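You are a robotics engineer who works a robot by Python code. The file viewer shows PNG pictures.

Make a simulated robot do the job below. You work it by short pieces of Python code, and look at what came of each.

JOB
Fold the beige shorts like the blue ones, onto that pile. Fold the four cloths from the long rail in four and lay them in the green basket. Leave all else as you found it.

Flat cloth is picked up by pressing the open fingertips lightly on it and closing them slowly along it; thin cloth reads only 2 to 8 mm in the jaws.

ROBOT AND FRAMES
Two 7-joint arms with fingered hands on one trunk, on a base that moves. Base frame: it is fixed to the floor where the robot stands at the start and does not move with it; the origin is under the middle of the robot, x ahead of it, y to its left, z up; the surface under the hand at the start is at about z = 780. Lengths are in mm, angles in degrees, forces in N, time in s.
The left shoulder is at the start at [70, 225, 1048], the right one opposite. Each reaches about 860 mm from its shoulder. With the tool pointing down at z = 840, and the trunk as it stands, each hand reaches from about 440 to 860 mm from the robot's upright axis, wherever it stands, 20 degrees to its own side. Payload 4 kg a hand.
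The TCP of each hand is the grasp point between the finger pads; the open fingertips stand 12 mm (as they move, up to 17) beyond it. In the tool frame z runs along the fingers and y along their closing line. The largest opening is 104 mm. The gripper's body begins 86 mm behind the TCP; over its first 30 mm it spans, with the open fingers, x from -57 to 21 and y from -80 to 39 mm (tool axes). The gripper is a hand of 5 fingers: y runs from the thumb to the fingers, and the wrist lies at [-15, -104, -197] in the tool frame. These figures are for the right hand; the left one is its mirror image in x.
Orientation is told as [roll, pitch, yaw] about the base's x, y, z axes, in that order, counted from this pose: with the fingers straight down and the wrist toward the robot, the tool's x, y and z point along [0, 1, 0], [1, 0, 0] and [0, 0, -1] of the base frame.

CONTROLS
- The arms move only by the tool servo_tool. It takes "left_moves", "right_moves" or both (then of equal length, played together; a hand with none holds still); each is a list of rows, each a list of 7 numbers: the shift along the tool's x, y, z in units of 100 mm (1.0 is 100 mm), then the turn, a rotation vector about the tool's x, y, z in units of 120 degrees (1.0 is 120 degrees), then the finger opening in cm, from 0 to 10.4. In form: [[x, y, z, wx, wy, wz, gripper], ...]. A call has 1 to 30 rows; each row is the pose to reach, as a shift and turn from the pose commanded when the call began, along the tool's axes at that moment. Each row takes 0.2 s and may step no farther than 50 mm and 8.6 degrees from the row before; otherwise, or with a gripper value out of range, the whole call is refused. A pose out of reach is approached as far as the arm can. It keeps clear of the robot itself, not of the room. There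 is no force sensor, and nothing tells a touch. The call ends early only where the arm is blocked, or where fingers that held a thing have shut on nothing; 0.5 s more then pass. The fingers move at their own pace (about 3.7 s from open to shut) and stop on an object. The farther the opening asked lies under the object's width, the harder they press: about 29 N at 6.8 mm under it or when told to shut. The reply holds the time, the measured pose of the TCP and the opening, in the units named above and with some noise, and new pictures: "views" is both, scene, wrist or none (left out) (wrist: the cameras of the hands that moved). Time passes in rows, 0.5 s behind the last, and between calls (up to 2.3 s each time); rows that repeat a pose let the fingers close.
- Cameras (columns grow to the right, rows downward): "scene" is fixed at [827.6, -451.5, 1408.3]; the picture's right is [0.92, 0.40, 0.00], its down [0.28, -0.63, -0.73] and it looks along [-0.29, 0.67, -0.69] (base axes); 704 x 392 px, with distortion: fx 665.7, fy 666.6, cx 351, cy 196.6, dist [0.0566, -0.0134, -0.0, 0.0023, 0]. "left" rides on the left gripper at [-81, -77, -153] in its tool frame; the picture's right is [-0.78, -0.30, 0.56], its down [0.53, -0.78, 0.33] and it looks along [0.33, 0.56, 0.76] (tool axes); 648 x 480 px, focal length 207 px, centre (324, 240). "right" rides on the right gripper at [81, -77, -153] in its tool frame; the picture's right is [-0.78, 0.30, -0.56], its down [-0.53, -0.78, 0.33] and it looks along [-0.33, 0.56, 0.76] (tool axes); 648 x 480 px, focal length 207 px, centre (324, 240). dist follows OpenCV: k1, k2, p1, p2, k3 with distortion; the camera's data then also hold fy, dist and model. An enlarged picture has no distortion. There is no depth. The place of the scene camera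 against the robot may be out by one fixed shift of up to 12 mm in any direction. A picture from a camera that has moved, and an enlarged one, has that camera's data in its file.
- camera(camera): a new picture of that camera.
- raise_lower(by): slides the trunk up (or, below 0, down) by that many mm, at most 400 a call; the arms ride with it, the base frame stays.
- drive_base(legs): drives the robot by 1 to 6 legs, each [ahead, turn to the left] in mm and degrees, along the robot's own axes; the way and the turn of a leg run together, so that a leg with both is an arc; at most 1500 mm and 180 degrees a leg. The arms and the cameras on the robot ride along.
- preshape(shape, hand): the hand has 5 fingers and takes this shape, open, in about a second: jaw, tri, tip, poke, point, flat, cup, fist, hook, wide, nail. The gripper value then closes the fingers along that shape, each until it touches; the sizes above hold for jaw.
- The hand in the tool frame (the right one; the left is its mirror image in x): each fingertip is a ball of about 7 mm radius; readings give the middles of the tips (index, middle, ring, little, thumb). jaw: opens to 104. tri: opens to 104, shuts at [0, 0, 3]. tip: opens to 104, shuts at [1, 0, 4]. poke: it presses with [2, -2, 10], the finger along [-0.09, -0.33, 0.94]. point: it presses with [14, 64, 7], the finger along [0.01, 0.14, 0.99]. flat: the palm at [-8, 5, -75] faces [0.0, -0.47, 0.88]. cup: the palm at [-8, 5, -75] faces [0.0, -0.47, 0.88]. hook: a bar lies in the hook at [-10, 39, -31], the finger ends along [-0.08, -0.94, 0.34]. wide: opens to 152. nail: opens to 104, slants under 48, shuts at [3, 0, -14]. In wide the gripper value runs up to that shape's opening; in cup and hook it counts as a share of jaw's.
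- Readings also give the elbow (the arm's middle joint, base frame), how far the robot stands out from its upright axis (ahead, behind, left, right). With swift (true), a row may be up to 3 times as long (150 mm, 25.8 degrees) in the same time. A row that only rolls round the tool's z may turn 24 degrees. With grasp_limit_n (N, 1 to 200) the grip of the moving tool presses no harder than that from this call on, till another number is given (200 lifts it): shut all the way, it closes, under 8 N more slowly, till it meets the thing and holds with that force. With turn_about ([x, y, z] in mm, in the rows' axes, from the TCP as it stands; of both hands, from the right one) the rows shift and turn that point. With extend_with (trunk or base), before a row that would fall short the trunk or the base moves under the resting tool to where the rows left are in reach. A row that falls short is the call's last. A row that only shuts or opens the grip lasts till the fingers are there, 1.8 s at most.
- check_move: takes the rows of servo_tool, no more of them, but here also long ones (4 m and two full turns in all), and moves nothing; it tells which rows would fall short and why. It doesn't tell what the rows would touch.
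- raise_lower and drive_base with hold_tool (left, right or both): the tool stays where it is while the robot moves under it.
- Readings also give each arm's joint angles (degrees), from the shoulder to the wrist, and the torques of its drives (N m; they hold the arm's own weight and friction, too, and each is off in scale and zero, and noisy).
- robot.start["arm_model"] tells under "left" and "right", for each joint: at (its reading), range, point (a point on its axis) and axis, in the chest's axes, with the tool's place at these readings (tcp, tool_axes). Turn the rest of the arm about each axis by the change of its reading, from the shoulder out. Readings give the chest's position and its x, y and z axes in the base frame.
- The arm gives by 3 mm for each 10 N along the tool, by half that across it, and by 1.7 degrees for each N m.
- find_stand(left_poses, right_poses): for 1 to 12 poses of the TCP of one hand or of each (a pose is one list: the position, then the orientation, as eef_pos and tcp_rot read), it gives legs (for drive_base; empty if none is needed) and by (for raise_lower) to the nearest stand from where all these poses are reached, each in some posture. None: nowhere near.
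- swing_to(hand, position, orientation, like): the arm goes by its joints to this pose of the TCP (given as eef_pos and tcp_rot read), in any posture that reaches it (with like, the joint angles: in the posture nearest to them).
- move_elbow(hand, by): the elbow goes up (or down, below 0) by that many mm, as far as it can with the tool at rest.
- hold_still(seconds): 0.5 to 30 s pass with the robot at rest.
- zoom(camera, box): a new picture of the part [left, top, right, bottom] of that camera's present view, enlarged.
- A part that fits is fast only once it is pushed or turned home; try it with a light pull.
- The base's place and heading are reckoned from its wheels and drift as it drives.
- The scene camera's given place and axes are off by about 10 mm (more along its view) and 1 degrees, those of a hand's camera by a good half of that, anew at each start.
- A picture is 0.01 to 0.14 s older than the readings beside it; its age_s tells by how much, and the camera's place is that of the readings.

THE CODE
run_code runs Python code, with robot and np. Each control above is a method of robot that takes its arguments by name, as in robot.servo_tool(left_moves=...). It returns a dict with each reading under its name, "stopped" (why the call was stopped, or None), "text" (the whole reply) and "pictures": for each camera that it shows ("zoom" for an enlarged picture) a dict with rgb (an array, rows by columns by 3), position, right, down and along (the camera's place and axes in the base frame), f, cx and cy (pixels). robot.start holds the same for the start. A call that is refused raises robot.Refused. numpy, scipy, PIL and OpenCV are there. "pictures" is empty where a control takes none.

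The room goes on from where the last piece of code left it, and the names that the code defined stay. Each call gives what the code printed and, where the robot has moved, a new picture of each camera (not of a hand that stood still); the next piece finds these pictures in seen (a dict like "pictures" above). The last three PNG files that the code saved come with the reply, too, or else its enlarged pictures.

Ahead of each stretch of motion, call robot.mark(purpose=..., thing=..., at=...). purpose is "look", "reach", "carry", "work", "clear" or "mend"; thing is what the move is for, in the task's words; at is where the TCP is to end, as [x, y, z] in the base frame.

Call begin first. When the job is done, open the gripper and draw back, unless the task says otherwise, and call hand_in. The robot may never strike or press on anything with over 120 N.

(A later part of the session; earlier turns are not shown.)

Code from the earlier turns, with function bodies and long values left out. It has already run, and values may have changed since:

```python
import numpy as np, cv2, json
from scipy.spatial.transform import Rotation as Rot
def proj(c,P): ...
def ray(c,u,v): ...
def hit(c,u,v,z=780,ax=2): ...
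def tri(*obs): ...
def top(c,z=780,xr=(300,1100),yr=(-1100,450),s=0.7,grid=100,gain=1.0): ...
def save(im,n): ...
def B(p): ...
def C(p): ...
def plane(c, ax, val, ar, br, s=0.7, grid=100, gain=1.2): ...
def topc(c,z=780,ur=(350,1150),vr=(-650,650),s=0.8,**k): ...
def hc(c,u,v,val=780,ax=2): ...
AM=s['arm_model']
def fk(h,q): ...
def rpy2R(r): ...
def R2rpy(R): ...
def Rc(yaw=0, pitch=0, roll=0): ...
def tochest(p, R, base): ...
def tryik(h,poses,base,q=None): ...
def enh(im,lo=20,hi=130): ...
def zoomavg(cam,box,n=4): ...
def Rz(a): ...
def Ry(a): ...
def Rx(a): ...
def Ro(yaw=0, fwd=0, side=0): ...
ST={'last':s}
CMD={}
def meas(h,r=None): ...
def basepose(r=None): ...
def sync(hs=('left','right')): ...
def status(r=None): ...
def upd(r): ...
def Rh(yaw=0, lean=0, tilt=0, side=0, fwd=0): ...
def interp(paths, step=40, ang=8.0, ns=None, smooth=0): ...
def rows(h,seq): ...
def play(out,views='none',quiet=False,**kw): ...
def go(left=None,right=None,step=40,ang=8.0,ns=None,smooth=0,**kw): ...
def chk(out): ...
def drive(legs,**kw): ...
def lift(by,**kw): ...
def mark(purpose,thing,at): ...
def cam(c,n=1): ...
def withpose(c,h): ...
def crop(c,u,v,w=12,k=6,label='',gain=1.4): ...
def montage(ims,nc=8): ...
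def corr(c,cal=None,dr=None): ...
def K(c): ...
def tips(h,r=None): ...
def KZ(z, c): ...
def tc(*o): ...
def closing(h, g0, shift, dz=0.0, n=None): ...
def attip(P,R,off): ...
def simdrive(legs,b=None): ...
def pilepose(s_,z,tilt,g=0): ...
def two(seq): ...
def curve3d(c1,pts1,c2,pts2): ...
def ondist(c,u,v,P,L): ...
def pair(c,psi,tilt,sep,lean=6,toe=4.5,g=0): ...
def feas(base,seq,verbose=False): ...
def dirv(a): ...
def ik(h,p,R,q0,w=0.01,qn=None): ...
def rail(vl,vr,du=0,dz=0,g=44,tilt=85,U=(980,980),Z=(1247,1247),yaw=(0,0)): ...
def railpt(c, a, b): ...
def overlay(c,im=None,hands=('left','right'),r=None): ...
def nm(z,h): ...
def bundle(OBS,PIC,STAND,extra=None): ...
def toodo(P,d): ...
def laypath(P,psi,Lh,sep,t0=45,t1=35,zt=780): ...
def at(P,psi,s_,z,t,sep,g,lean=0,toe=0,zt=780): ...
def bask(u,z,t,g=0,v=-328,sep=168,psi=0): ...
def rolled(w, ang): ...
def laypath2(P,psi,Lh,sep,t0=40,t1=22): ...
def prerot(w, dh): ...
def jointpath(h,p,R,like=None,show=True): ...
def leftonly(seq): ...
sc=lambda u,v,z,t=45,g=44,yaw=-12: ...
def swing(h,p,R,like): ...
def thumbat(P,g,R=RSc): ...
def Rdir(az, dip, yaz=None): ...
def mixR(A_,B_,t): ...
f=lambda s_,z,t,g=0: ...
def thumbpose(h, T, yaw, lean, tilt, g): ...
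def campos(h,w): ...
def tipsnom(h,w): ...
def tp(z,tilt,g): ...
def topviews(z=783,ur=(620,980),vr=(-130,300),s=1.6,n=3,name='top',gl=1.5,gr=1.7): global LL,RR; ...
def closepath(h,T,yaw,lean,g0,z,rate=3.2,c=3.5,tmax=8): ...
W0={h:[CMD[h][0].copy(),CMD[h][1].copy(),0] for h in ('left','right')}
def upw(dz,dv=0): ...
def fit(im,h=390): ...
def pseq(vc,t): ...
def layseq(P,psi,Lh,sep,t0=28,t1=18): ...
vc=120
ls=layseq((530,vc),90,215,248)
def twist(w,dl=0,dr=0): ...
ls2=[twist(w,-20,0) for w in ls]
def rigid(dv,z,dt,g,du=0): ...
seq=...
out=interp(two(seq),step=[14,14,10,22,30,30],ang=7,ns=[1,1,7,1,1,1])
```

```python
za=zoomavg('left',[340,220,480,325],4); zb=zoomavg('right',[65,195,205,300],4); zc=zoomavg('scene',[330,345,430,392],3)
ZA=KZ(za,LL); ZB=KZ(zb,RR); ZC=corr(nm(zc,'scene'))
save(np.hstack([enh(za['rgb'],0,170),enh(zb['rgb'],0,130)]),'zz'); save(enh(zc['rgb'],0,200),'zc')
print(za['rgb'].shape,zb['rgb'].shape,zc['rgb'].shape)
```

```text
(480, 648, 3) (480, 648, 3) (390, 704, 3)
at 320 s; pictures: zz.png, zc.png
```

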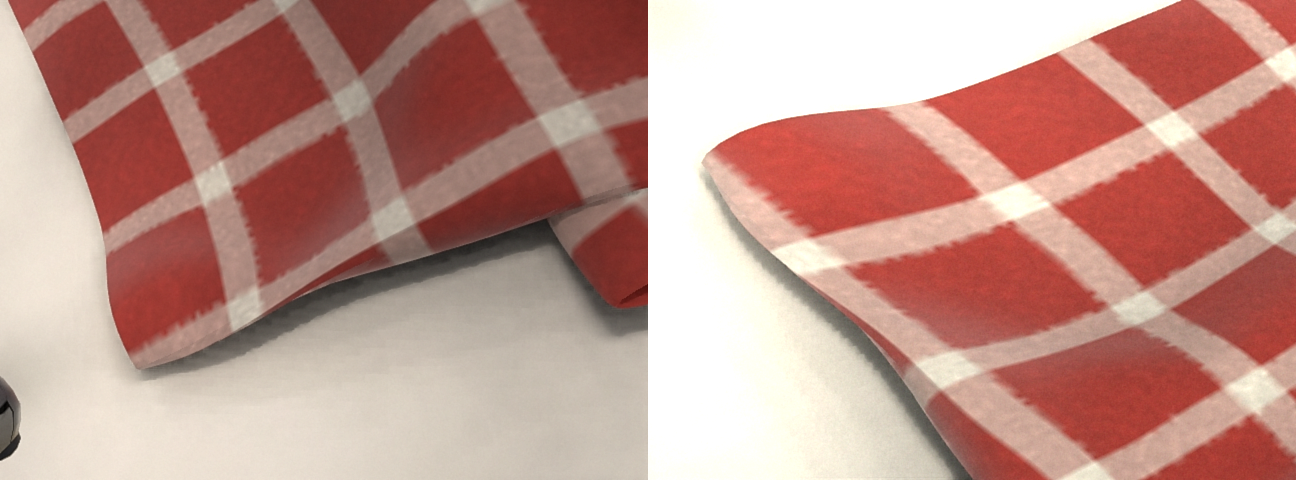

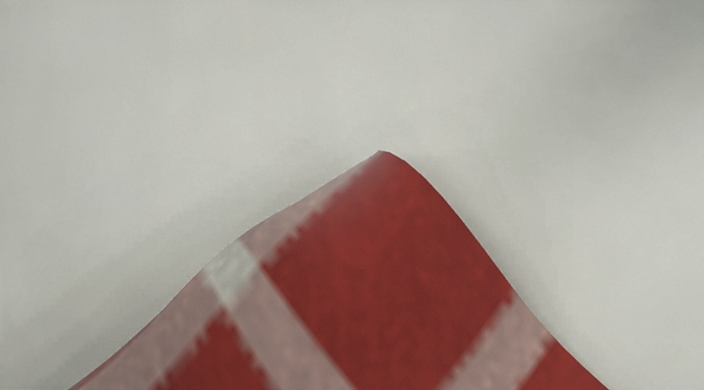

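```python
print('corner',tc((ZA,135,362),(ZB,57,160),(ZC,380,152)))
print('cross1',tc((ZA,246,310),(ZB,156,257),(ZC,228,268)))
print('cross2',tc((ZA,391,221),(ZB,300,372)))
print('inner1',tc((ZA,212,183),(ZB,370,202)),'inner2',tc((ZA,351,102),(ZB,492,310)))
print('right corner',tc((K(LL),533,271),(K(RR),139,357)))
```

```text
corner ([699.0, 133.0, 793.0], [0.5, 1.0, 0.6])
cross1 ([696.0, 102.0, 796.0], [0.7, 0.8, 0.6])
cross2 ([698.0, 65.0, 796.0], [0.5, 0.5])
inner1 ([736.0, 98.0, 781.0], [0.5, 0.5]) inner2 ([735.0, 58.0, 783.0], [0.4, 0.4])
right corner ([657.0, 1.0, 793.0], [0.3, 0.3])
at 320 s; pictures: none, as the robot has not moved
```

```python
def edgepinch(h,T0,T1,yaw,g0,t0=7,t1=16,n=11):
    o=[]
    for k in range(1,n+1):
        a=k/n; g=g0+(4-g0)*a; w=thumbpose(h,np.array(T0)*(1-a)+np.array(T1)*a,yaw,0,t0+(t1-t0)*a*a,g); o.append([w[0],w[1],g])
    return o+[[o[-1][0],o[-1][1],0.0]]*2
w0=thumbpose('left',[679,111,800],-3,0,7,40); w1=thumbpose('left',[679,111,786.3],-3,0,7,40)
print(tipsnom('left',w1).round(1).tolist())
out=interp({'left':[w0,w1]},step=[20,7]); out['left']+=edgepinch('left',[679,111,786.3],[706,110,786.3],-3,40)
mark('mend','red checked cloth',out['left'][-1][0])
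r=play(out,grasp_limit_n=16)
print(tips('left').round(1).tolist())
za=zoomavg('left',[280,200,420,340],2); zb=zoomavg('right',[40,160,200,290],2)
save(np.hstack([enh(za['rgb'],0,150),enh(zb['rgb'],0,130)]),'zz')
```

```text
[[733.3, 102.1, 792.0], [734.3, 119.1, 791.5], [734.7, 136.1, 795.5], [679.0, 111.0, 786.3]]
left [714.3 109.7 792. ] dev [-0.2  0.2  0.7] ang 0.3 grip 6.5 q [89, 39, -115, 117, 17, -50, 89] elb [ 398.  368. 1075.]
right [774.8 -70.3 905.3] dev [-0.2 -0.3  0.3] ang 0.5 grip 33.1 q [111, 42, -114, 124, 52, -71, 100] elb [ 694. -429. 1174.]
base [ 238.6 -144.1   21.9 1088.4] t 324.3 stopped None
[[725.2, 104.1, 791.4], [725.8, 120.2, 791.7], [723.1, 137.3, 793.7], [719.9, 151.2, 805.8], [710.3, 109.8, 789.3]]
at 324 s; pictures: scene, left, zz.png
```

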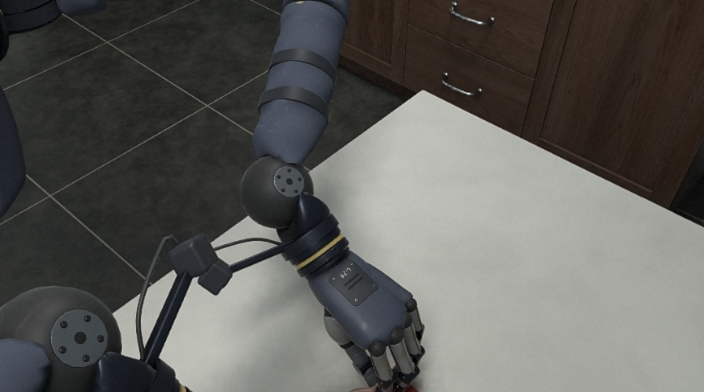

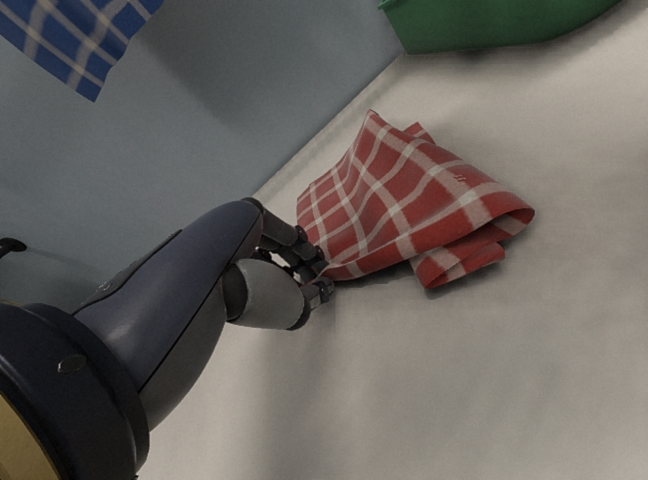

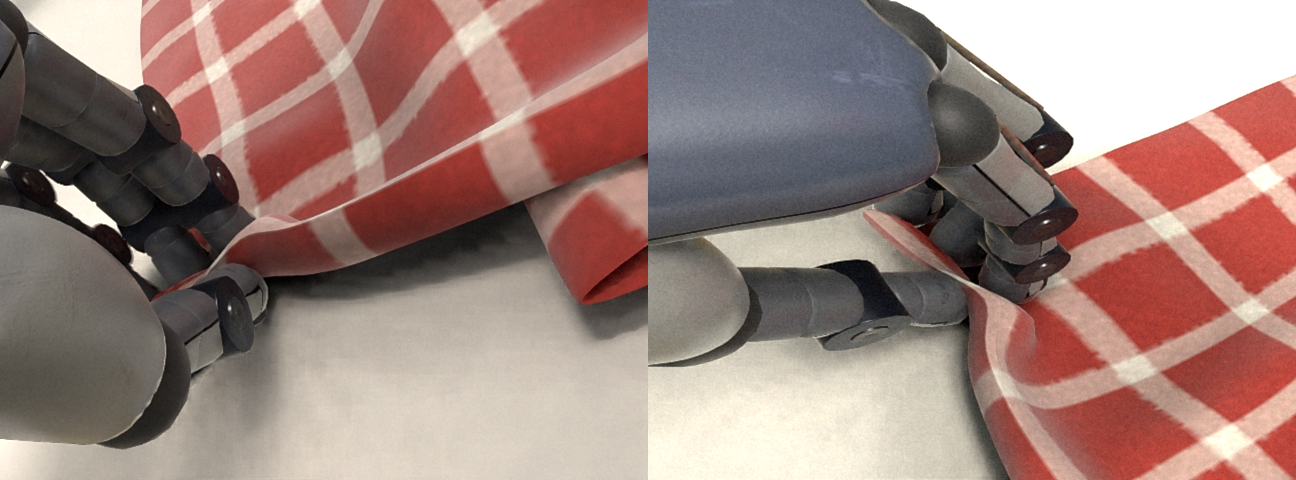

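```python
RLp=CMD['left'][1].copy()
seqL=[([712,135,812],RLp,0),([700,215,822],RLp,0),([692,268,820],RLp,0)]
seqR=[([765,-62,903],None,36),([715,-20,890],Rh(4,2,7),40),([680,18,860],Rh(-3,0,7),40)]
out=interp({'left':seqL,'right':seqR},step=[12,18,14],ang=5,smooth=1); chk(out)
mark('mend','red checked cloth',seqL[-1][0])
r=play(out)
topviews(ur=(600,960))
za=zoomavg('right',[190,230,370,365],3); zb=zoomavg('left',[470,150,648,283],3)
ZA=KZ(za,RR); ZB=KZ(zb,LL)
save(np.hstack([enh(zb['rgb'],0,170),enh(za['rgb'],0,130)]),'zz')
```

```text
13 rows; every row is in reach
left fingertips at the last pose, as now bent (base frame): [[750.0, 40.0, 818.0], [754.0, 56.0, 819.0], [757.0, 73.0, 820.0], [758.0, 87.0, 833.0], [737.0, 50.0, 817.0]]
right fingertips at the last pose, as now bent (base frame): [[679.0, -190.0, 859.0], [673.0, -205.0, 859.0], [666.0, -221.0, 863.0], [662.0, -235.0, 875.0], [631.0, -178.0, 854.0]]
left [692.  268.4 819.6] dev [-0.   0.4 -0.4] ang 0.3 grip 6.0 q [103, 60, -127, 112, 29, -25, 71] elb [ 286.  410. 1118.]
right [679.2  17.2 859.8] dev [-0.8 -0.8 -0.2] ang 0.2 grip 38.5 q [104, 8, -110, 115, 61, -97, 133] elb [ 700. -238. 1158.]
base [ 238.6 -144.1   21.9 1087.8] t 327.8 stopped None
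at 328 s; pictures: scene, right, left, top.png, zz.png
```

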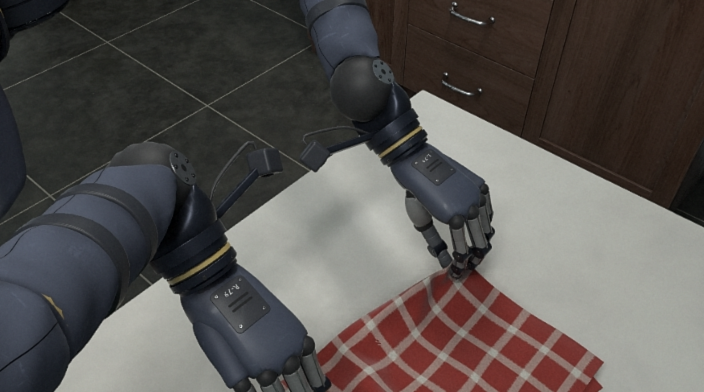

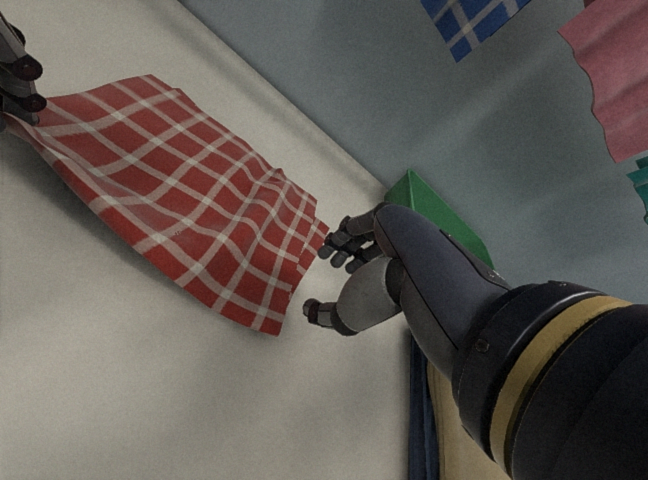

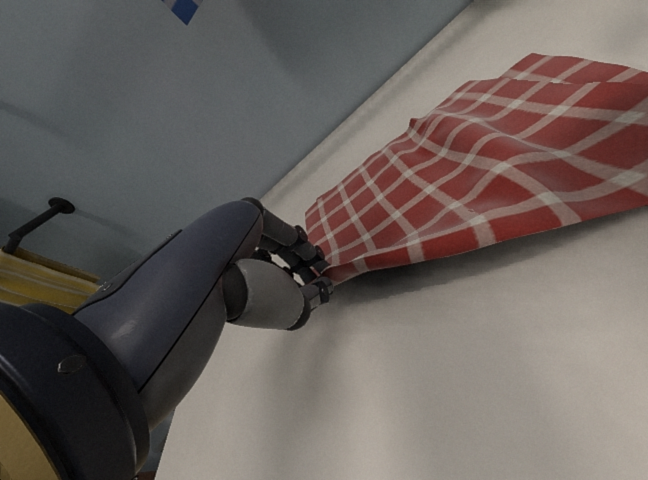

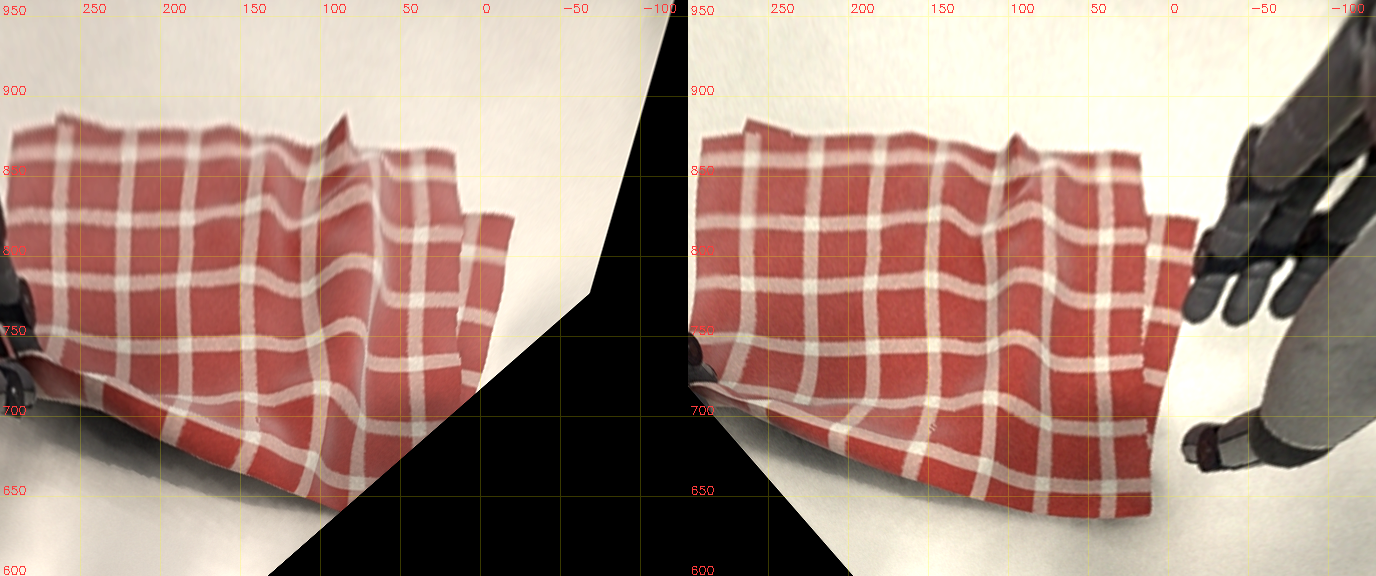

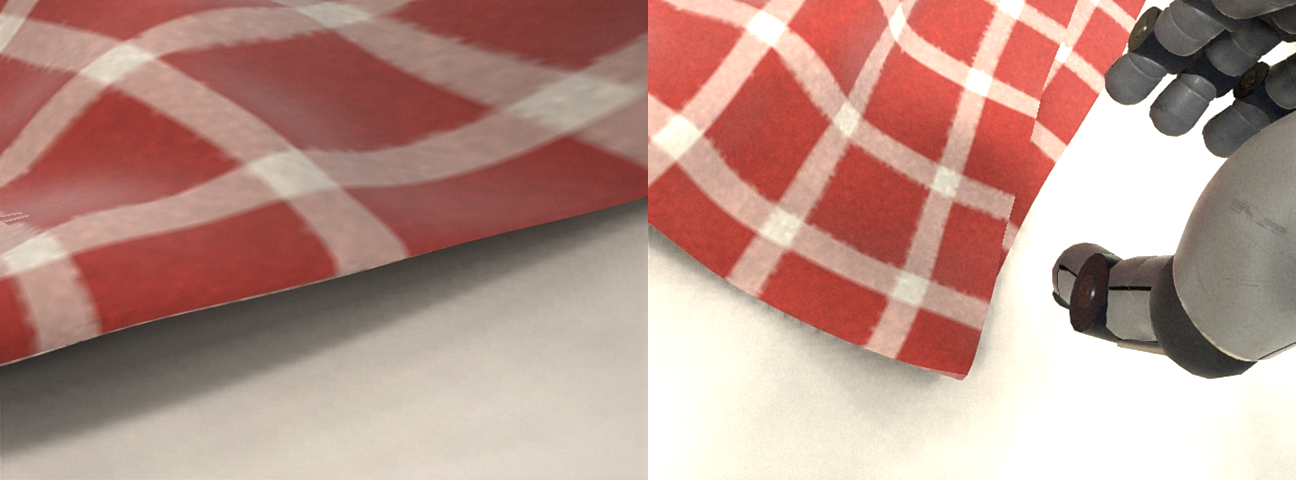

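```python
T0=[628,37,786.6]; T1=[633,37,787]
w0=thumbpose('right',[628,37,802],-3,0,4.5,41); w1=thumbpose('right',T0,-3,0,4.5,41)
print(tipsnom('right',w1).round(1).tolist())
out=interp({'right':[w0,w1]},step=[20,7]); out['right']+=edgepinch('right',T0,T1,-3,41,4.5,13,12)
print(tipsnom('right',out['right'][-6]).round(1).tolist(),tipsnom('right',out['right'][-3]).round(1).tolist()); chk(out)
mark('mend','red checked cloth',out['right'][-1][0])
r=play(out,grasp_limit_n=16)
print(tips('right').round(1).tolist())
topviews(ur=(600,960))
za=zoomavg('right',[210,200,390,335],2); zb=zoomavg('left',[500,90,648,230],2)
save(np.hstack([enh(zb['rgb'],0,150),enh(za['rgb'],0,130)]),'zz')
```

```text
[[684.1, 40.1, 790.0], [683.3, 23.1, 789.5], [682.1, 6.1, 793.5], [628.0, 37.0, 786.6]]
[[660.1, 41.5, 790.5], [659.3, 24.5, 790.0], [657.7, 7.6, 793.9], [631.8, 37.0, 786.9]] [[652.0, 42.0, 790.3], [651.2, 25.0, 789.8], [649.5, 8.1, 793.7], [633.0, 37.0, 787.0]]
21 rows; every row is in reach
right fingertips at the last pose, as now bent (base frame): [[650.0, -161.0, 794.0], [644.0, -177.0, 794.0], [638.0, -193.0, 798.0], [633.0, -207.0, 810.0], [598.0, -148.0, 782.0]]
left [692.  268.6 819.4] dev [ 0.   0.6 -0.6] ang 0.3 grip 6.0 q [104, 59, -127, 112, 29, -25, 71] elb [ 286.  410. 1118.]
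right [640.9  36.4 792.1] dev [-0.7 -0.1  0.5] ang 0.1 grip 7.9 q [92, -2, -115, 111, 51, -105, 142] elb [ 685. -179. 1091.]
base [ 238.6 -144.1   21.9 1087.2] t 332.4 stopped None
[[651.7, 41.8, 791.1], [651.4, 25.6, 791.8], [645.2, 8.6, 793.3], [643.6, -6.8, 805.8], [637.3, 38.3, 790.7]]
at 332 s; pictures: scene, right, top.png, zz.png
```

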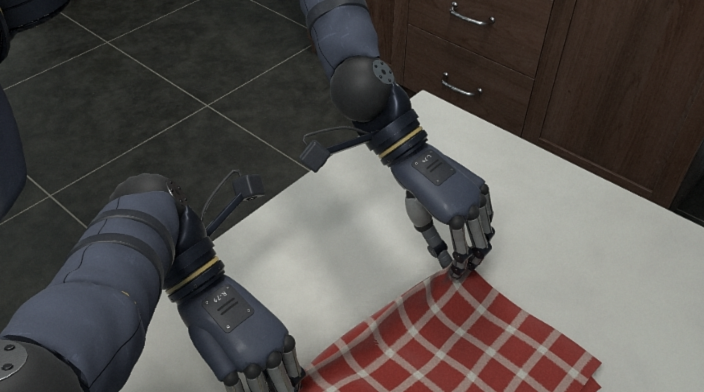

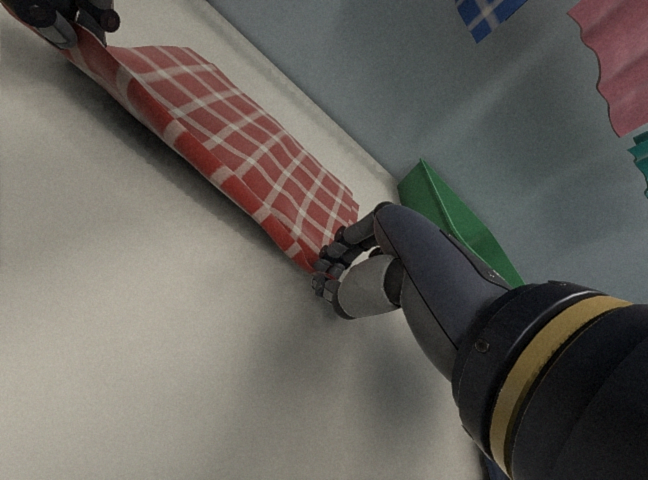

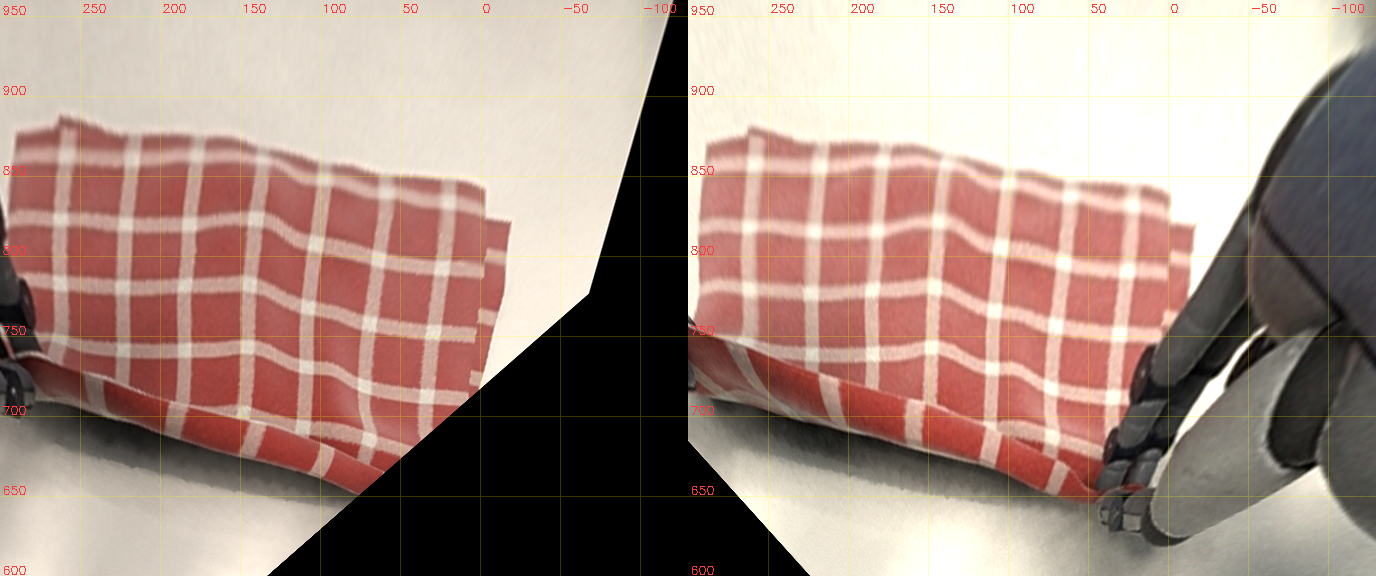

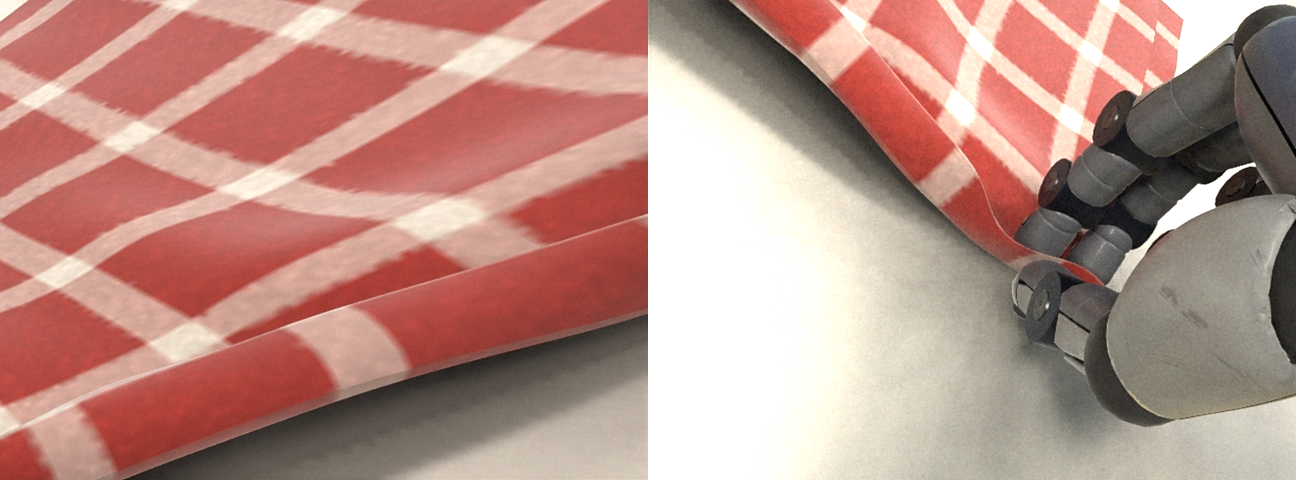

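```python
def qnow(h): return np.array(ST['last'][h+'_joints'],float) if h+'_joints' in ST['last'] else None
print([k for k in ST['last'].keys()])
```

```text
['stopped', 'text', 'clock', 'left_eef_pos', 'left_tcp_rot', 'left_grip_width', 'left_shape', 'left_fingertips', 'left_joint angles', 'left_joint torques', 'left_elbow', 'right_eef_pos', 'right_tcp_rot', 'right_grip_width', 'right_shape', 'right_fingertips', 'right_joint angles', 'right_joint torques', 'right_elbow', "right joints allow a turn about the tool's z of", 'trunk travel left (down, up)', 'robot x, y, heading', 'stands out', 'chest position', 'chest axes', 'pictures']
at 332 s; pictures: none, as the robot has not moved
```

```python
def follow(base,seq,q0=None,sub=3,show=True,hands=('left','right')):
    qs={}
    for i,h in enumerate(('left','right')):
        if h not in hands: continue
        q=np.array(ST['last'][h+'_joint angles'] if q0 is None else q0[h],float); prev=None; rg=np.array(AM[h]['range'])
        for w in seq:
            w=w[i]
            pts=[w] if prev is None else [(np.array(prev[0])*(1-t)+np.array(w[0])*t,mixR(prev[1],w[1],t)) for t in np.arange(1,sub+1)/sub]
            worst=0
            for x in pts:
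                pc,Rr,Rb=tochest(x[0],x[1],base); q,e,a=ik(h,pc,Rr,q); worst=max(worst,e+3*a)
            m=np.minimum(q-rg[:,0],rg[:,1]-q); m[3]=min(q[3]-22,144-q[3])
            if show: print(h[0],np.round(w[0]).astype(int).tolist(),'e%.0f'%worst,'m%.0f/j%d'%(m.min(),m.argmin()+1),q.round(0).astype(int).tolist(),'elb',(Rb@fk(h,q)[2][3]+[base[0],base[1],base[3]]).round(0).astype(int).tolist())
            prev=w
        qs[h]=q
    return qs
vc=50
for b in [(5,-235,30,1087),(40,-260,36,1087)]:
    print(b)
    ls=layseq((530,vc),90,215,250)
    ls2=[twist(w,-15,0) for w in ls]
    q=follow(b,[pair([470,80,1010],30,20,250,0,0),ls2[0],ls2[3],ls2[5],ls2[6]])
```

```text
(5, -235, 30, 1087)
l [408, 188, 1010] e0 m20/j4 [125, 48, -116, 124, 51, -66, 88] elb [7, 295, 1215]
l [405, 163, 1002] e0 m18/j3 [133, 10, -129, 112, 74, -96, 135] elb [147, 156, 1301]
l [405, 50, 892] e0 m15/j2 [119, -8, -126, 107, 79, -100, 153] elb [235, 85, 1235]
l [405, -46, 800] e0 m5/j2 [101, -18, -122, 96, 76, -105, 157] elb [276, 46, 1135]
l [405, -56, 813] e0 m6/j2 [104, -17, -120, 97, 79, -102, 156] elb [273, 50, 1151]
r [532, -28, 1010] e0 m24/j4 [118, 35, -107, 120, 51, -75, 94] elb [482, -418, 1214]
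r [655, 162, 1002] e0 m16/j4 [87, 10, -67, 38, 113, -49, -47] elb [481, -263, 1076]
r [655, 50, 892] e0 m42/j4 [73, 31, -69, 64, 112, -43, -46] elb [499, -387, 1009]
r [655, -47, 800] e0 m49/j4 [65, 42, -70, 71, 112, -44, -52] elb [486, -455, 982]
r [655, -57, 813] e0 m51/j4 [68, 43, -73, 73, 109, -47, -47] elb [490, -458, 998]
(40, -260, 36, 1087)
l [408, 188, 1010] e0 m21/j4 [125, 47, -116, 123, 51, -61, 85] elb [-11, 267, 1215]
l [405, 163, 1002] e0 m20/j3 [133, 11, -127, 114, 71, -95, 133] elb [139, 147, 1300]
l [405, 50, 892] e0 m15/j2 [120, -8, -125, 112, 76, -99, 153] elb [234, 81, 1238]
l [405, -46, 800] e0 m5/j2 [101, -18, -121, 101, 73, -105, 158] elb [280, 47, 1135]
l [405, -56, 813] e0 m6/j2 [104, -17, -119, 102, 76, -102, 157] elb [276, 51, 1152]
r [532, -28, 1010] e0 m19/j4 [119, 36, -106, 125, 52, -84, 100] elb [533, -397, 1216]
r [655, 162, 1002] e0 m34/j4 [86, 22, -73, 56, 107, -41, -32] elb [543, -300, 1072]
r [655, 50, 892] e0 m56/j4 [74, 41, -74, 78, 107, -35, -34] elb [552, -415, 1019]
r [655, -47, 800] e0 m56/j5 [65, 52, -76, 85, 108, -35, -41] elb [536, -484, 999]
r [655, -57, 813] e0 m58/j4 [69, 53, -78, 86, 105, -39, -36] elb [540, -485, 1014]
at 332 s; pictures: none, as the robot has not moved
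```

```python
vc=70
b=(5,-235,30,1087)
ls=layseq((530,vc),90,215,250); ls2=[twist(w,-22,0) for w in ls]
q=follow(b,[pair([470,80,1010],30,20,250,0,0),ls2[0],ls2[5],ls2[6],pair([500,vc-40,900],60,15,230,0,0),pair([450,vc+20,930],30,25,200,5,5)],show=False)
for hd,cz in [(30,1087),(15,1087),(5,1087),(15,1030)]:
    print(hd,cz); b2=(5,-235,hd,cz)
    follow(b2,[pair([430,vc,900],0,35,190,6,7),pair([365,vc,800],0,52,172,6,7),pair([405,vc,778],0,52,172,6,7),pair([470,vc,900],0,45,172,6,7),pair([560,vc-40,1070],0,35,172,6,7)],q)
```

```text
30 1087
l [430, 165, 900] e0 m27/j4 [95, 62, -112, 117, 1, -16, 89] elb [-38, 325, 1095]
l [365, 156, 800] e0 m25/j7 [46, 67, -87, 115, -89, -29, 147] elb [-105, 305, 987]
l [405, 156, 778] e0 m24/j7 [45, 60, -85, 107, -90, -27, 148] elb [-71, 299, 959]
l [470, 156, 900] e0 m32/j4 [84, 57, -104, 112, -34, -20, 116] elb [-10, 322, 1061]
l [560, 116, 1070] e0 m26/j3 [123, 34, -121, 97, 52, -14, 69] elb [79, 264, 1232]
r [430, -25, 900] e0 m10/j6 [118, -6, -127, 124, 55, -105, 153] elb [406, -202, 1229]
r [365, -16, 800] e53 m1/j2 [101, -22, -138, 114, 50, -114, 163] elb [368, -128, 1128]
r [405, -16, 778] e46 m1/j2 [96, -22, -145, 108, 46, -114, 163] elb [372, -128, 1101]
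r [470, -16, 900] e6 m6/j6 [114, -8, -133, 119, 46, -109, 152] elb [411, -194, 1208]
r [560, -56, 1070] e0 m24/j4 [134, 24, -121, 120, 53, -89, 117] elb [435, -382, 1294]
15 1087
l [430, 165, 900] e0 m16/j4 [100, 88, -118, 128, 5, -16, 79] elb [-41, 326, 1083]
l [365, 156, 800] e0 m22/j7 [64, 85, -118, 122, -88, -48, 150] elb [-35, 326, 1058]
l [405, 156, 778] e0 m23/j7 [57, 78, -109, 115, -85, -47, 149] elb [0, 326, 1033]
l [470, 156, 900] e0 m21/j4 [79, 81, -102, 123, -38, -22, 118] elb [-3, 330, 1069]
l [560, 116, 1070] e0 m29/j3 [125, 60, -118, 110, 54, -26, 58] elb [92, 307, 1183]
r [430, -25, 900] e0 m9/j2 [111, -14, -119, 113, 45, -103, 140] elb [392, -263, 1193]
r [365, -16, 800] e58 m1/j2 [90, -22, -131, 107, 24, -114, 140] elb [385, -224, 1073]
r [405, -16, 778] e50 m1/j6 [85, -22, -135, 99, 20, -114, 140] elb [384, -225, 1048]
r [470, -16, 900] e13 m7/j6 [106, -14, -123, 108, 33, -108, 135] elb [402, -261, 1162]
r [560, -56, 1070] e0 m31/j2 [128, 8, -113, 107, 51, -82, 113] elb [394, -393, 1283]
5 1087
l [430, 165, 900] e0 m12/j4 [92, 107, -111, 132, 12, -13, 70] elb [-49, 309, 1077]
l [365, 156, 800] e0 m19/j7 [55, 96, -118, 124, -92, -57, 153] elb [6, 322, 1090]
l [405, 156, 778] e0 m20/j7 [56, 89, -116, 118, -87, -57, 152] elb [43, 325, 1065]
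l [470, 156, 900] e0 m16/j4 [69, 97, -97, 128, -50, -24, 130] elb [4, 322, 1093]
l [560, 116, 1070] e0 m26/j4 [86, 78, -69, 118, 59, -42, 40] elb [112, 321, 1088]
r [430, -25, 900] e0 m6/j2 [100, -17, -111, 107, 32, -105, 125] elb [389, -310, 1134]
r [365, -16, 800] e23 m13/j2 [20, -10, -90, 95, -68, -91, 74] elb [195, -366, 785]
r [405, -16, 778] e0 m14/j2 [23, -9, -87, 90, -65, -87, 79] elb [214, -372, 790]
r [470, -16, 900] e0 m11/j2 [41, -12, -77, 100, -41, -94, 64] elb [297, -349, 848]
r [560, -56, 1070] e0 m24/j2 [109, 1, -93, 98, 37, -90, 96] elb [405, -412, 1192]
15 1030
l [430, 165, 900] e0 m14/j4 [111, 90, -117, 130, 40, -20, 50] elb [-52, 324, 1028]
l [365, 156, 800] e0 m14/j4 [74, 93, -118, 130, -84, -38, 148] elb [-76, 318, 1021]
l [405, 156, 778] e0 m21/j4 [70, 84, -114, 123, -80, -40, 146] elb [-27, 327, 1004]
l [470, 156, 900] e0 m18/j4 [98, 83, -111, 126, -14, -19, 100] elb [-15, 330, 1031]
l [560, 116, 1070] e0 m30/j3 [131, 58, -117, 107, 70, -29, 46] elb [89, 300, 1149]
r [430, -25, 900] e0 m11/j2 [122, -12, -114, 115, 53, -99, 137] elb [374, -279, 1191]
r [365, -16, 800] e55 m1/j2 [102, -22, -125, 114, 34, -114, 142] elb [380, -224, 1080]
r [405, -16, 778] e47 m1/j6 [97, -22, -130, 107, 29, -114, 142] elb [384, -224, 1053]
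r [470, -16, 900] e8 m9/j2 [118, -14, -120, 111, 43, -103, 136] elb [379, -268, 1170]
r [560, -56, 1070] e0 m33/j2 [132, 10, -109, 103, 57, -81, 105] elb [378, -405, 1247]
at 332 s; pictures: none, as the robot has not moved
```

```python
def olay(vc,Lh,sep,un=404,yl=35,yr=45,psi=90):
    # near (left) hand on the line u=un, drag toward -v; hands yawed yl, yr and leaning back along the drag
    h=Lh/2; o=[]
    for s_,z,t in [(h+5,Lh+7,22),(h+5,Lh-19,22),(h-19,Lh-35,22),(0,0.52*Lh,20),(-h+29,46,18),(-h+11,20,16)]:
        pl=np.array([un,vc+s_,780+z]); pr=pl+dirv(psi-90)*sep
        o.append(((pl,Rz(yl)@Ry(-t)@Rh(0,0),0),(pr,Rz(yr)@Ry(-t)@Rh(0,0),0)))
    return o
def opinch(vc,sep=172,t=52,lean=6,toe=7): return [pair([430,vc,880],0,35,sep+10,lean,toe),pair([365,vc,800],0,t,sep,lean,toe),pair([405,vc,778],0,t,sep,lean,toe),pair([470,vc,900],0,45,sep,lean,toe),pair([540,vc-40,1070],0,35,sep,lean,toe)]
vc=20
for b in [(-70,-110,5,1087),(-70,-60,5,1087),(-40,-110,10,1087)]:
    print(b); ls=olay(vc,215,245)
    follow(b,[pair([470,vc+40,1010],30,20,250,0,0),ls[0],ls[3],ls[5]]+opinch(vc))
```

```text
(-70, -110, 5, 1087)
l [408, 168, 1010] e0 m10/j4 [132, 50, -120, 134, 56, -90, 108] elb [134, 375, 1232]
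l [404, 132, 1002] e0 m11/j4 [134, 36, -124, 133, 61, -93, 123] elb [170, 317, 1273]
l [404, 20, 892] e0 m20/j4 [120, 8, -126, 124, 63, -94, 145] elb [267, 175, 1242]
l [404, -76, 800] e0 m17/j2 [101, -6, -123, 106, 60, -97, 147] elb [305, 97, 1141]
l [430, 111, 880] e0 m9/j4 [93, 65, -118, 135, -8, -56, 101] elb [112, 424, 1086]
l [365, 106, 800] e0 m13/j4 [59, 63, -118, 131, -59, -72, 116] elb [92, 417, 995]
l [405, 106, 778] e0 m21/j4 [60, 58, -116, 123, -57, -70, 120] elb [115, 405, 986]
l [470, 106, 900] e0 m14/j4 [84, 62, -109, 130, -19, -56, 104] elb [125, 416, 1061]
l [540, 66, 1070] e0 m29/j4 [113, 49, -102, 115, 38, -52, 78] elb [175, 372, 1175]
r [532, -48, 1010] e0 m40/j3 [115, 27, -107, 104, 56, -48, 73] elb [307, -438, 1207]
r [649, 132, 1002] e0 m14/j2 [96, -9, -91, 38, 85, -36, 12] elb [333, -230, 1123]
r [649, 20, 892] e0 m35/j2 [88, 12, -95, 62, 73, -29, 21] elb [349, -348, 1073]
r [649, -76, 800] e0 m43/j4 [80, 22, -97, 65, 80, -24, 8] elb [335, -409, 1033]
r [430, -71, 880] e0 m17/j4 [32, 15, -59, 127, -24, -90, 54] elb [205, -381, 819]
r [365, -66, 800] e0 m23/j4 [20, 21, -79, 121, -62, -80, 75] elb [136, -420, 792]
r [405, -66, 778] e0 m30/j4 [22, 22, -76, 114, -60, -76, 80] elb [151, -421, 799]
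r [470, -66, 900] e0 m22/j4 [37, 18, -63, 122, -29, -82, 60] elb [227, -395, 839]
r [540, -106, 1070] e0 m22/j6 [69, 20, -49, 114, 14, -93, 53] elb [325, -402, 986]
(-70, -60, 5, 1087)
l [408, 168, 1010] e0 m11/j4 [134, 38, -121, 133, 62, -90, 117] elb [166, 375, 1269]
l [404, 132, 1002] e0 m14/j4 [136, 24, -124, 130, 68, -92, 130] elb [190, 307, 1303]
l [404, 20, 892] e0 m21/j6 [120, -1, -124, 117, 69, -94, 146] elb [272, 174, 1242]
l [404, -76, 800] e0 m10/j2 [99, -13, -120, 98, 62, -99, 144] elb [302, 107, 1127]
l [430, 111, 880] e0 m8/j4 [94, 53, -119, 136, -6, -66, 104] elb [168, 442, 1090]
l [365, 106, 800] e0 m12/j4 [59, 53, -118, 132, -55, -81, 110] elb [136, 437, 969]
l [405, 106, 778] e0 m21/j4 [60, 50, -116, 123, -52, -76, 114] elb [151, 425, 965]
l [470, 106, 900] e0 m14/j4 [82, 53, -107, 130, -17, -65, 101] elb [169, 439, 1050]
l [540, 66, 1070] e0 m30/j4 [108, 41, -96, 114, 36, -60, 80] elb [211, 393, 1167]
r [532, -48, 1010] e0 m36/j4 [116, 36, -109, 108, 57, -46, 69] elb [288, -432, 1204]
r [649, 132, 1002] e0 m25/j2 [98, 2, -95, 52, 84, -34, 18] elb [344, -241, 1134]
r [649, 20, 892] e0 m42/j2 [91, 19, -100, 68, 78, -25, 20] elb [344, -342, 1088]
r [649, -76, 800] e0 m46/j4 [82, 29, -100, 68, 88, -22, 1] elb [325, -394, 1043]
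r [430, -71, 880] e0 m10/j4 [36, 28, -61, 134, -17, -89, 62] elb [216, -400, 851]
r [365, -66, 800] e0 m17/j4 [21, 32, -81, 127, -61, -81, 80] elb [142, -424, 817]
r [405, -66, 778] e0 m25/j4 [24, 32, -79, 119, -58, -76, 85] elb [155, -423, 823]
r [470, -66, 900] e0 m16/j4 [41, 29, -65, 128, -24, -82, 67] elb [231, -407, 868]
r [540, -106, 1070] e0 m25/j4 [74, 34, -55, 119, 23, -88, 59] elb [309, -422, 1020]
(-40, -110, 10, 1087)
l [408, 168, 1010] e0 m8/j4 [133, 44, -119, 136, 58, -88, 111] elb [138, 371, 1248]
l [404, 132, 1002] e0 m9/j4 [136, 30, -123, 135, 63, -91, 126] elb [173, 309, 1290]
l [404, 20, 892] e0 m19/j4 [121, 2, -124, 125, 65, -93, 148] elb [275, 169, 1248]
l [404, -76, 800] e0 m12/j2 [101, -11, -121, 107, 60, -100, 147] elb [316, 100, 1136]
l [430, 111, 880] e0 m7/j4 [93, 60, -118, 137, -8, -57, 101] elb [120, 427, 1086]
l [365, 106, 800] e0 m12/j4 [58, 60, -118, 132, -61, -71, 113] elb [87, 423, 984]
l [405, 106, 778] e0 m20/j4 [59, 55, -116, 124, -58, -69, 117] elb [111, 410, 976]
l [470, 106, 900] e0 m12/j4 [83, 58, -108, 132, -20, -57, 102] elb [131, 421, 1056]
l [540, 66, 1070] e0 m27/j4 [113, 44, -101, 117, 38, -53, 80] elb [181, 377, 1180]
r [532, -48, 1010] e0 m29/j4 [117, 35, -108, 115, 53, -55, 79] elb [347, -447, 1209]
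r [649, 132, 1002] e0 m28/j2 [102, 5, -100, 61, 74, -34, 36] elb [388, -270, 1152]
r [649, 20, 892] e0 m42/j3 [94, 23, -105, 78, 59, -27, 45] elb [394, -373, 1104]
r [649, -76, 800] e0 m36/j3 [89, 33, -111, 81, 60, -19, 39] elb [379, -430, 1073]
r [430, -71, 880] e0 m9/j4 [20, 13, -53, 135, -33, -91, 46] elb [200, -357, 787]
r [365, -66, 800] e0 m19/j4 [8, 22, -73, 125, -71, -80, 72] elb [133, -418, 778]
r [405, -66, 778] e0 m25/j4 [11, 23, -70, 119, -67, -75, 77] elb [152, -420, 784]
r [470, -66, 900] e0 m14/j4 [27, 18, -56, 130, -36, -84, 54] elb [233, -378, 807]
r [540, -106, 1070] e0 m12/j6 [49, 1, -24, 124, -9, -103, 22] elb [325, -270, 885]
at 332 s; pictures: none, as the robot has not moved
```

```python
seq=[(([697,272,835],RLp,0),([655,32,825],CMD['right'][1],0)),pair([690,160,930],0,18,250,0,0),pair([690,175,1085],14,20,250,0,0)]
print(np.linalg.norm(np.array(seq[0][0][0])-seq[0][1][0]))
out=interp(two(seq),step=[10,22,30],ang=5,smooth=1); chk(out)
legs=[[-40,-36],[-282,19]]; simdrive(legs)
mark('carry','red checked cloth',seq[-1][1][0])
r=play(out,grasp_limit_n=16)
```

```text
243.85241438214223
16 rows; every row is in reach
left fingertips at the last pose, as now bent (base frame): [[730.0, 80.0, 1084.0], [729.0, 96.0, 1084.0], [727.0, 113.0, 1086.0], [723.0, 127.0, 1098.0], [715.0, 86.0, 1082.0]]
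right fingertips at the last pose, as now bent (base frame): [[714.0, -159.0, 1085.0], [713.0, -176.0, 1085.0], [707.0, -193.0, 1087.0], [704.0, -208.0, 1099.0], [699.0, -162.0, 1083.0]]
199 -147 -14.1
-80 -124 4.9
left [ 659.4  296.  1084.4] dev [-0.3 -0.2 -0.6] ang 0.1 grip 6.0 q [133, 66, -112, 119, 70, -58, 53] elb [ 218.  404. 1184.]
right [ 719.9   53.5 1085.2] dev [-0.3 -0.2  0.2] ang 0.3 grip 4.7 q [120, 16, -93, 110, 64, -96, 99] elb [ 675. -291. 1250.]
base [ 238.6 -144.1   21.9 1087.1] t 336.1 stopped None
at 336 s; pictures: scene, right, left
```

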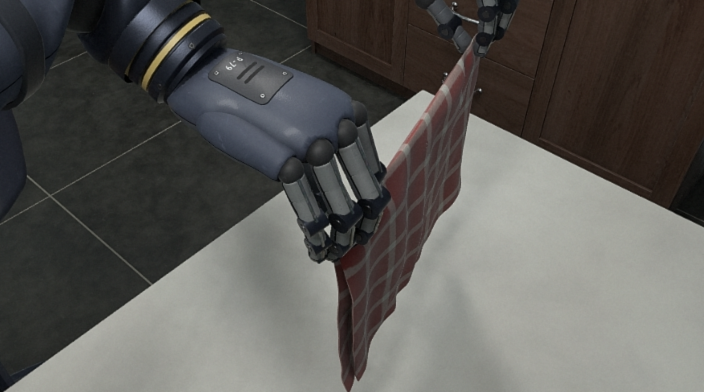

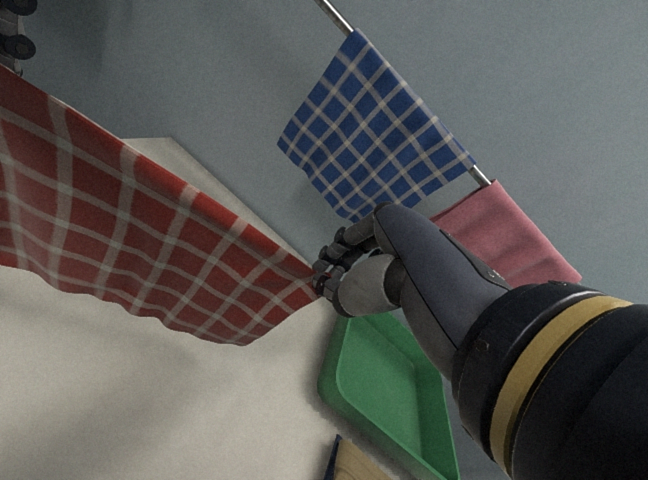

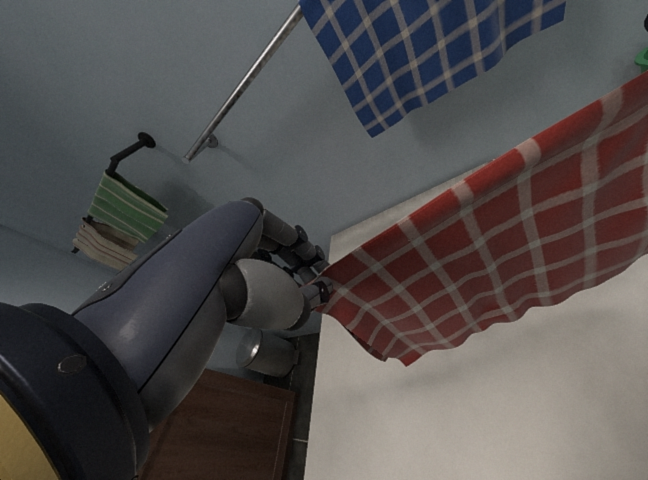

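```python
print(ST['last']['stands out'])
legs=[[-35,-40],[-287,23]]; simdrive(legs)
mark('carry','red checked cloth',[404,130,1002])
r=drive(legs)
topviews(z=780,ur=(330,800),vr=(-280,330),s=1.1,n=2)
```

```text
[590.0, 270.0, 590.0, 350.0]
204 -145 -18.1
-79 -113 4.9
left [ 471.4  171.6 1083.8] dev [0. 0. 0.] ang 0.0 grip 6.0 q [133, 66, -112, 119, 70, -58, 53] elb [  90.  418. 1184.]
right [ 447.9  -77.  1084.7] dev [0. 0. 0.] ang 0.0 grip 4.6 q [121, 16, -94, 110, 64, -95, 100] elb [ 290. -387. 1254.]
base [ -70.6 -110.4    2.7 1087.8] t 340.7 stopped None
at 341 s; pictures: scene, right, left, top.png
```

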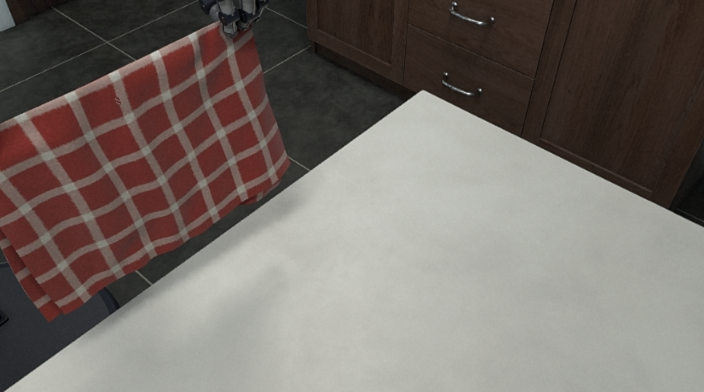

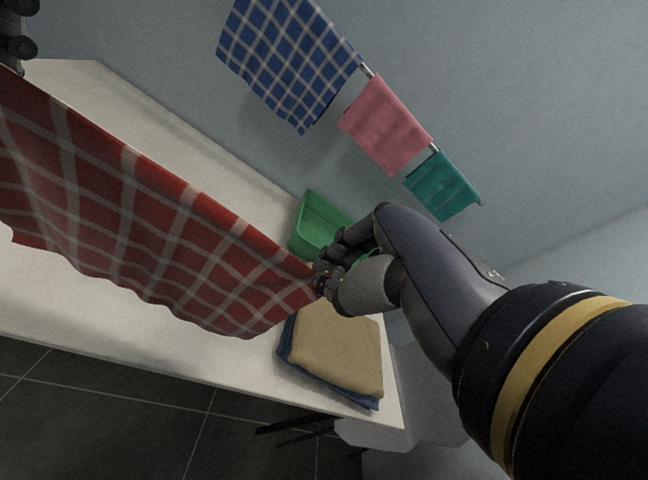

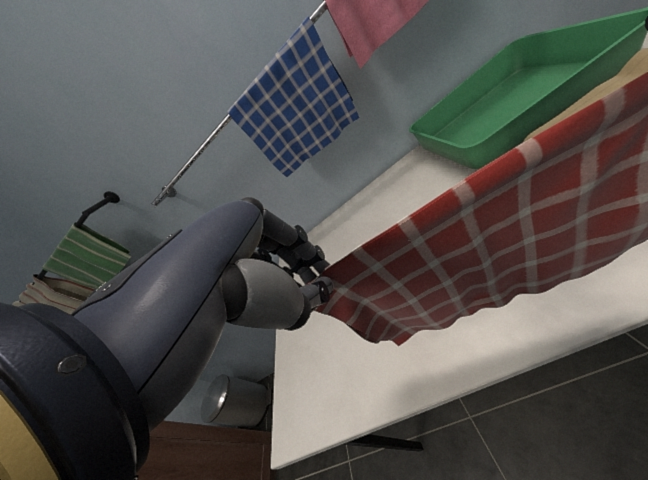

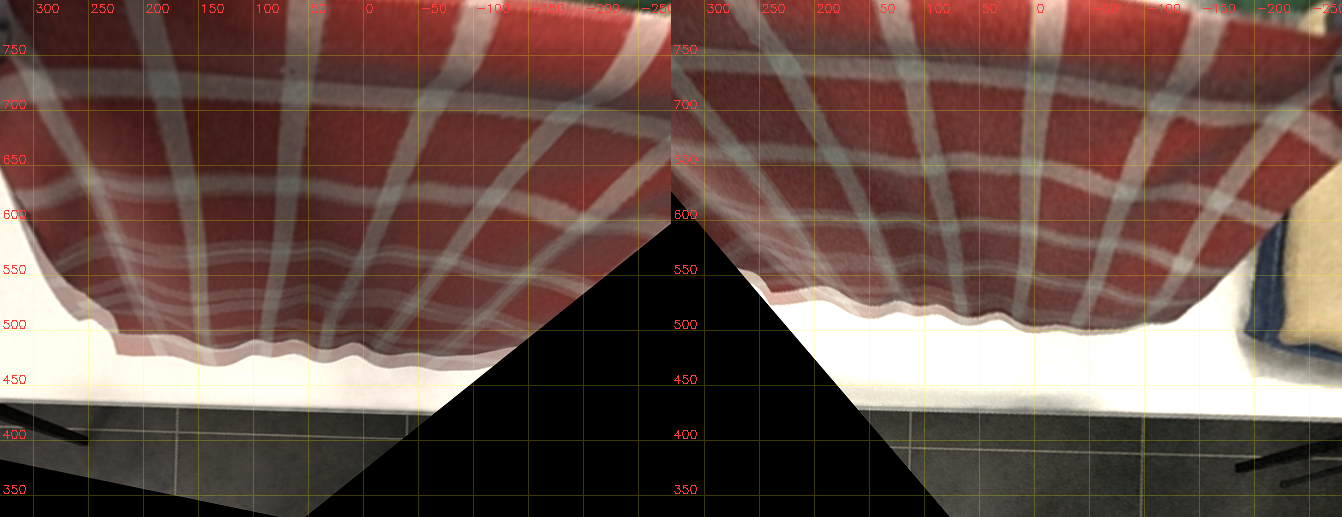

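```python
vc=30
ls=olay(vc,215,249,un=400,yl=38,yr=45,psi=88.5)
hi=tuple((p+[0,0,12],R,g) for p,R,g in ls[0])
mid=((np.array([432,160,1050.]),Rz(18)@Ry(-21)@Rh(0,0),0),(np.array([432,160,1050.])+dirv(-48)*249,Rz(25)@Ry(-21)@Rh(0,0),0))
mid1=((np.array([452,166,1068.]),Rz(6)@Ry(-21)@Rh(0,0),0),(np.array([452,166,1068.])+dirv(-72)*249,Rz(10)@Ry(-21)@Rh(0,0),0))
mid2=((np.array([414,150,1030.]),Rz(29)@Ry(-21)@Rh(0,0),0),(np.array([414,150,1030.])+dirv(-24)*249,Rz(36)@Ry(-21)@Rh(0,0),0))
out=interp(two([mid1,mid,mid2,hi]),step=28,ang=5); chk(out)
print(min(np.linalg.norm(campos('left',a)-campos('right',b)) for a,b in zip(out['left'],out['right'])))
r=play(out)
topviews(z=780,ur=(330,800),vr=(-200,330),s=1.2,n=1)
```

```text
16 rows; every row is in reach
left fingertips at the last pose, as now bent (base frame): [[436.0, 16.0, 1015.0], [429.0, 30.0, 1015.0], [420.0, 45.0, 1016.0], [411.0, 57.0, 1028.0], [421.0, 14.0, 1012.0]]
right fingertips at the last pose, as now bent (base frame): [[665.0, -54.0, 1014.0], [671.0, -71.0, 1015.0], [675.0, -87.0, 1016.0], [680.0, -101.0, 1028.0], [656.0, -64.0, 1013.0]]
86.59194539912187
left [ 400.2  142.8 1013.8] dev [ 0.2  0.3 -0.2] ang 0.2 grip 5.7 q [127, 43, -114, 134, 60, -105, 119] elb [ 185.  341. 1234.]
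right [ 647.7  137.5 1014.3] dev [-1.2  1.5  0.3] ang 0.1 grip 4.6 q [96, -16, -83, 29, 84, -38, 4] elb [ 315. -207. 1121.]
base [ -70.6 -110.4    2.7 1088.2] t 347.3 stopped None
at 348 s; pictures: scene, right, left, top.png
```

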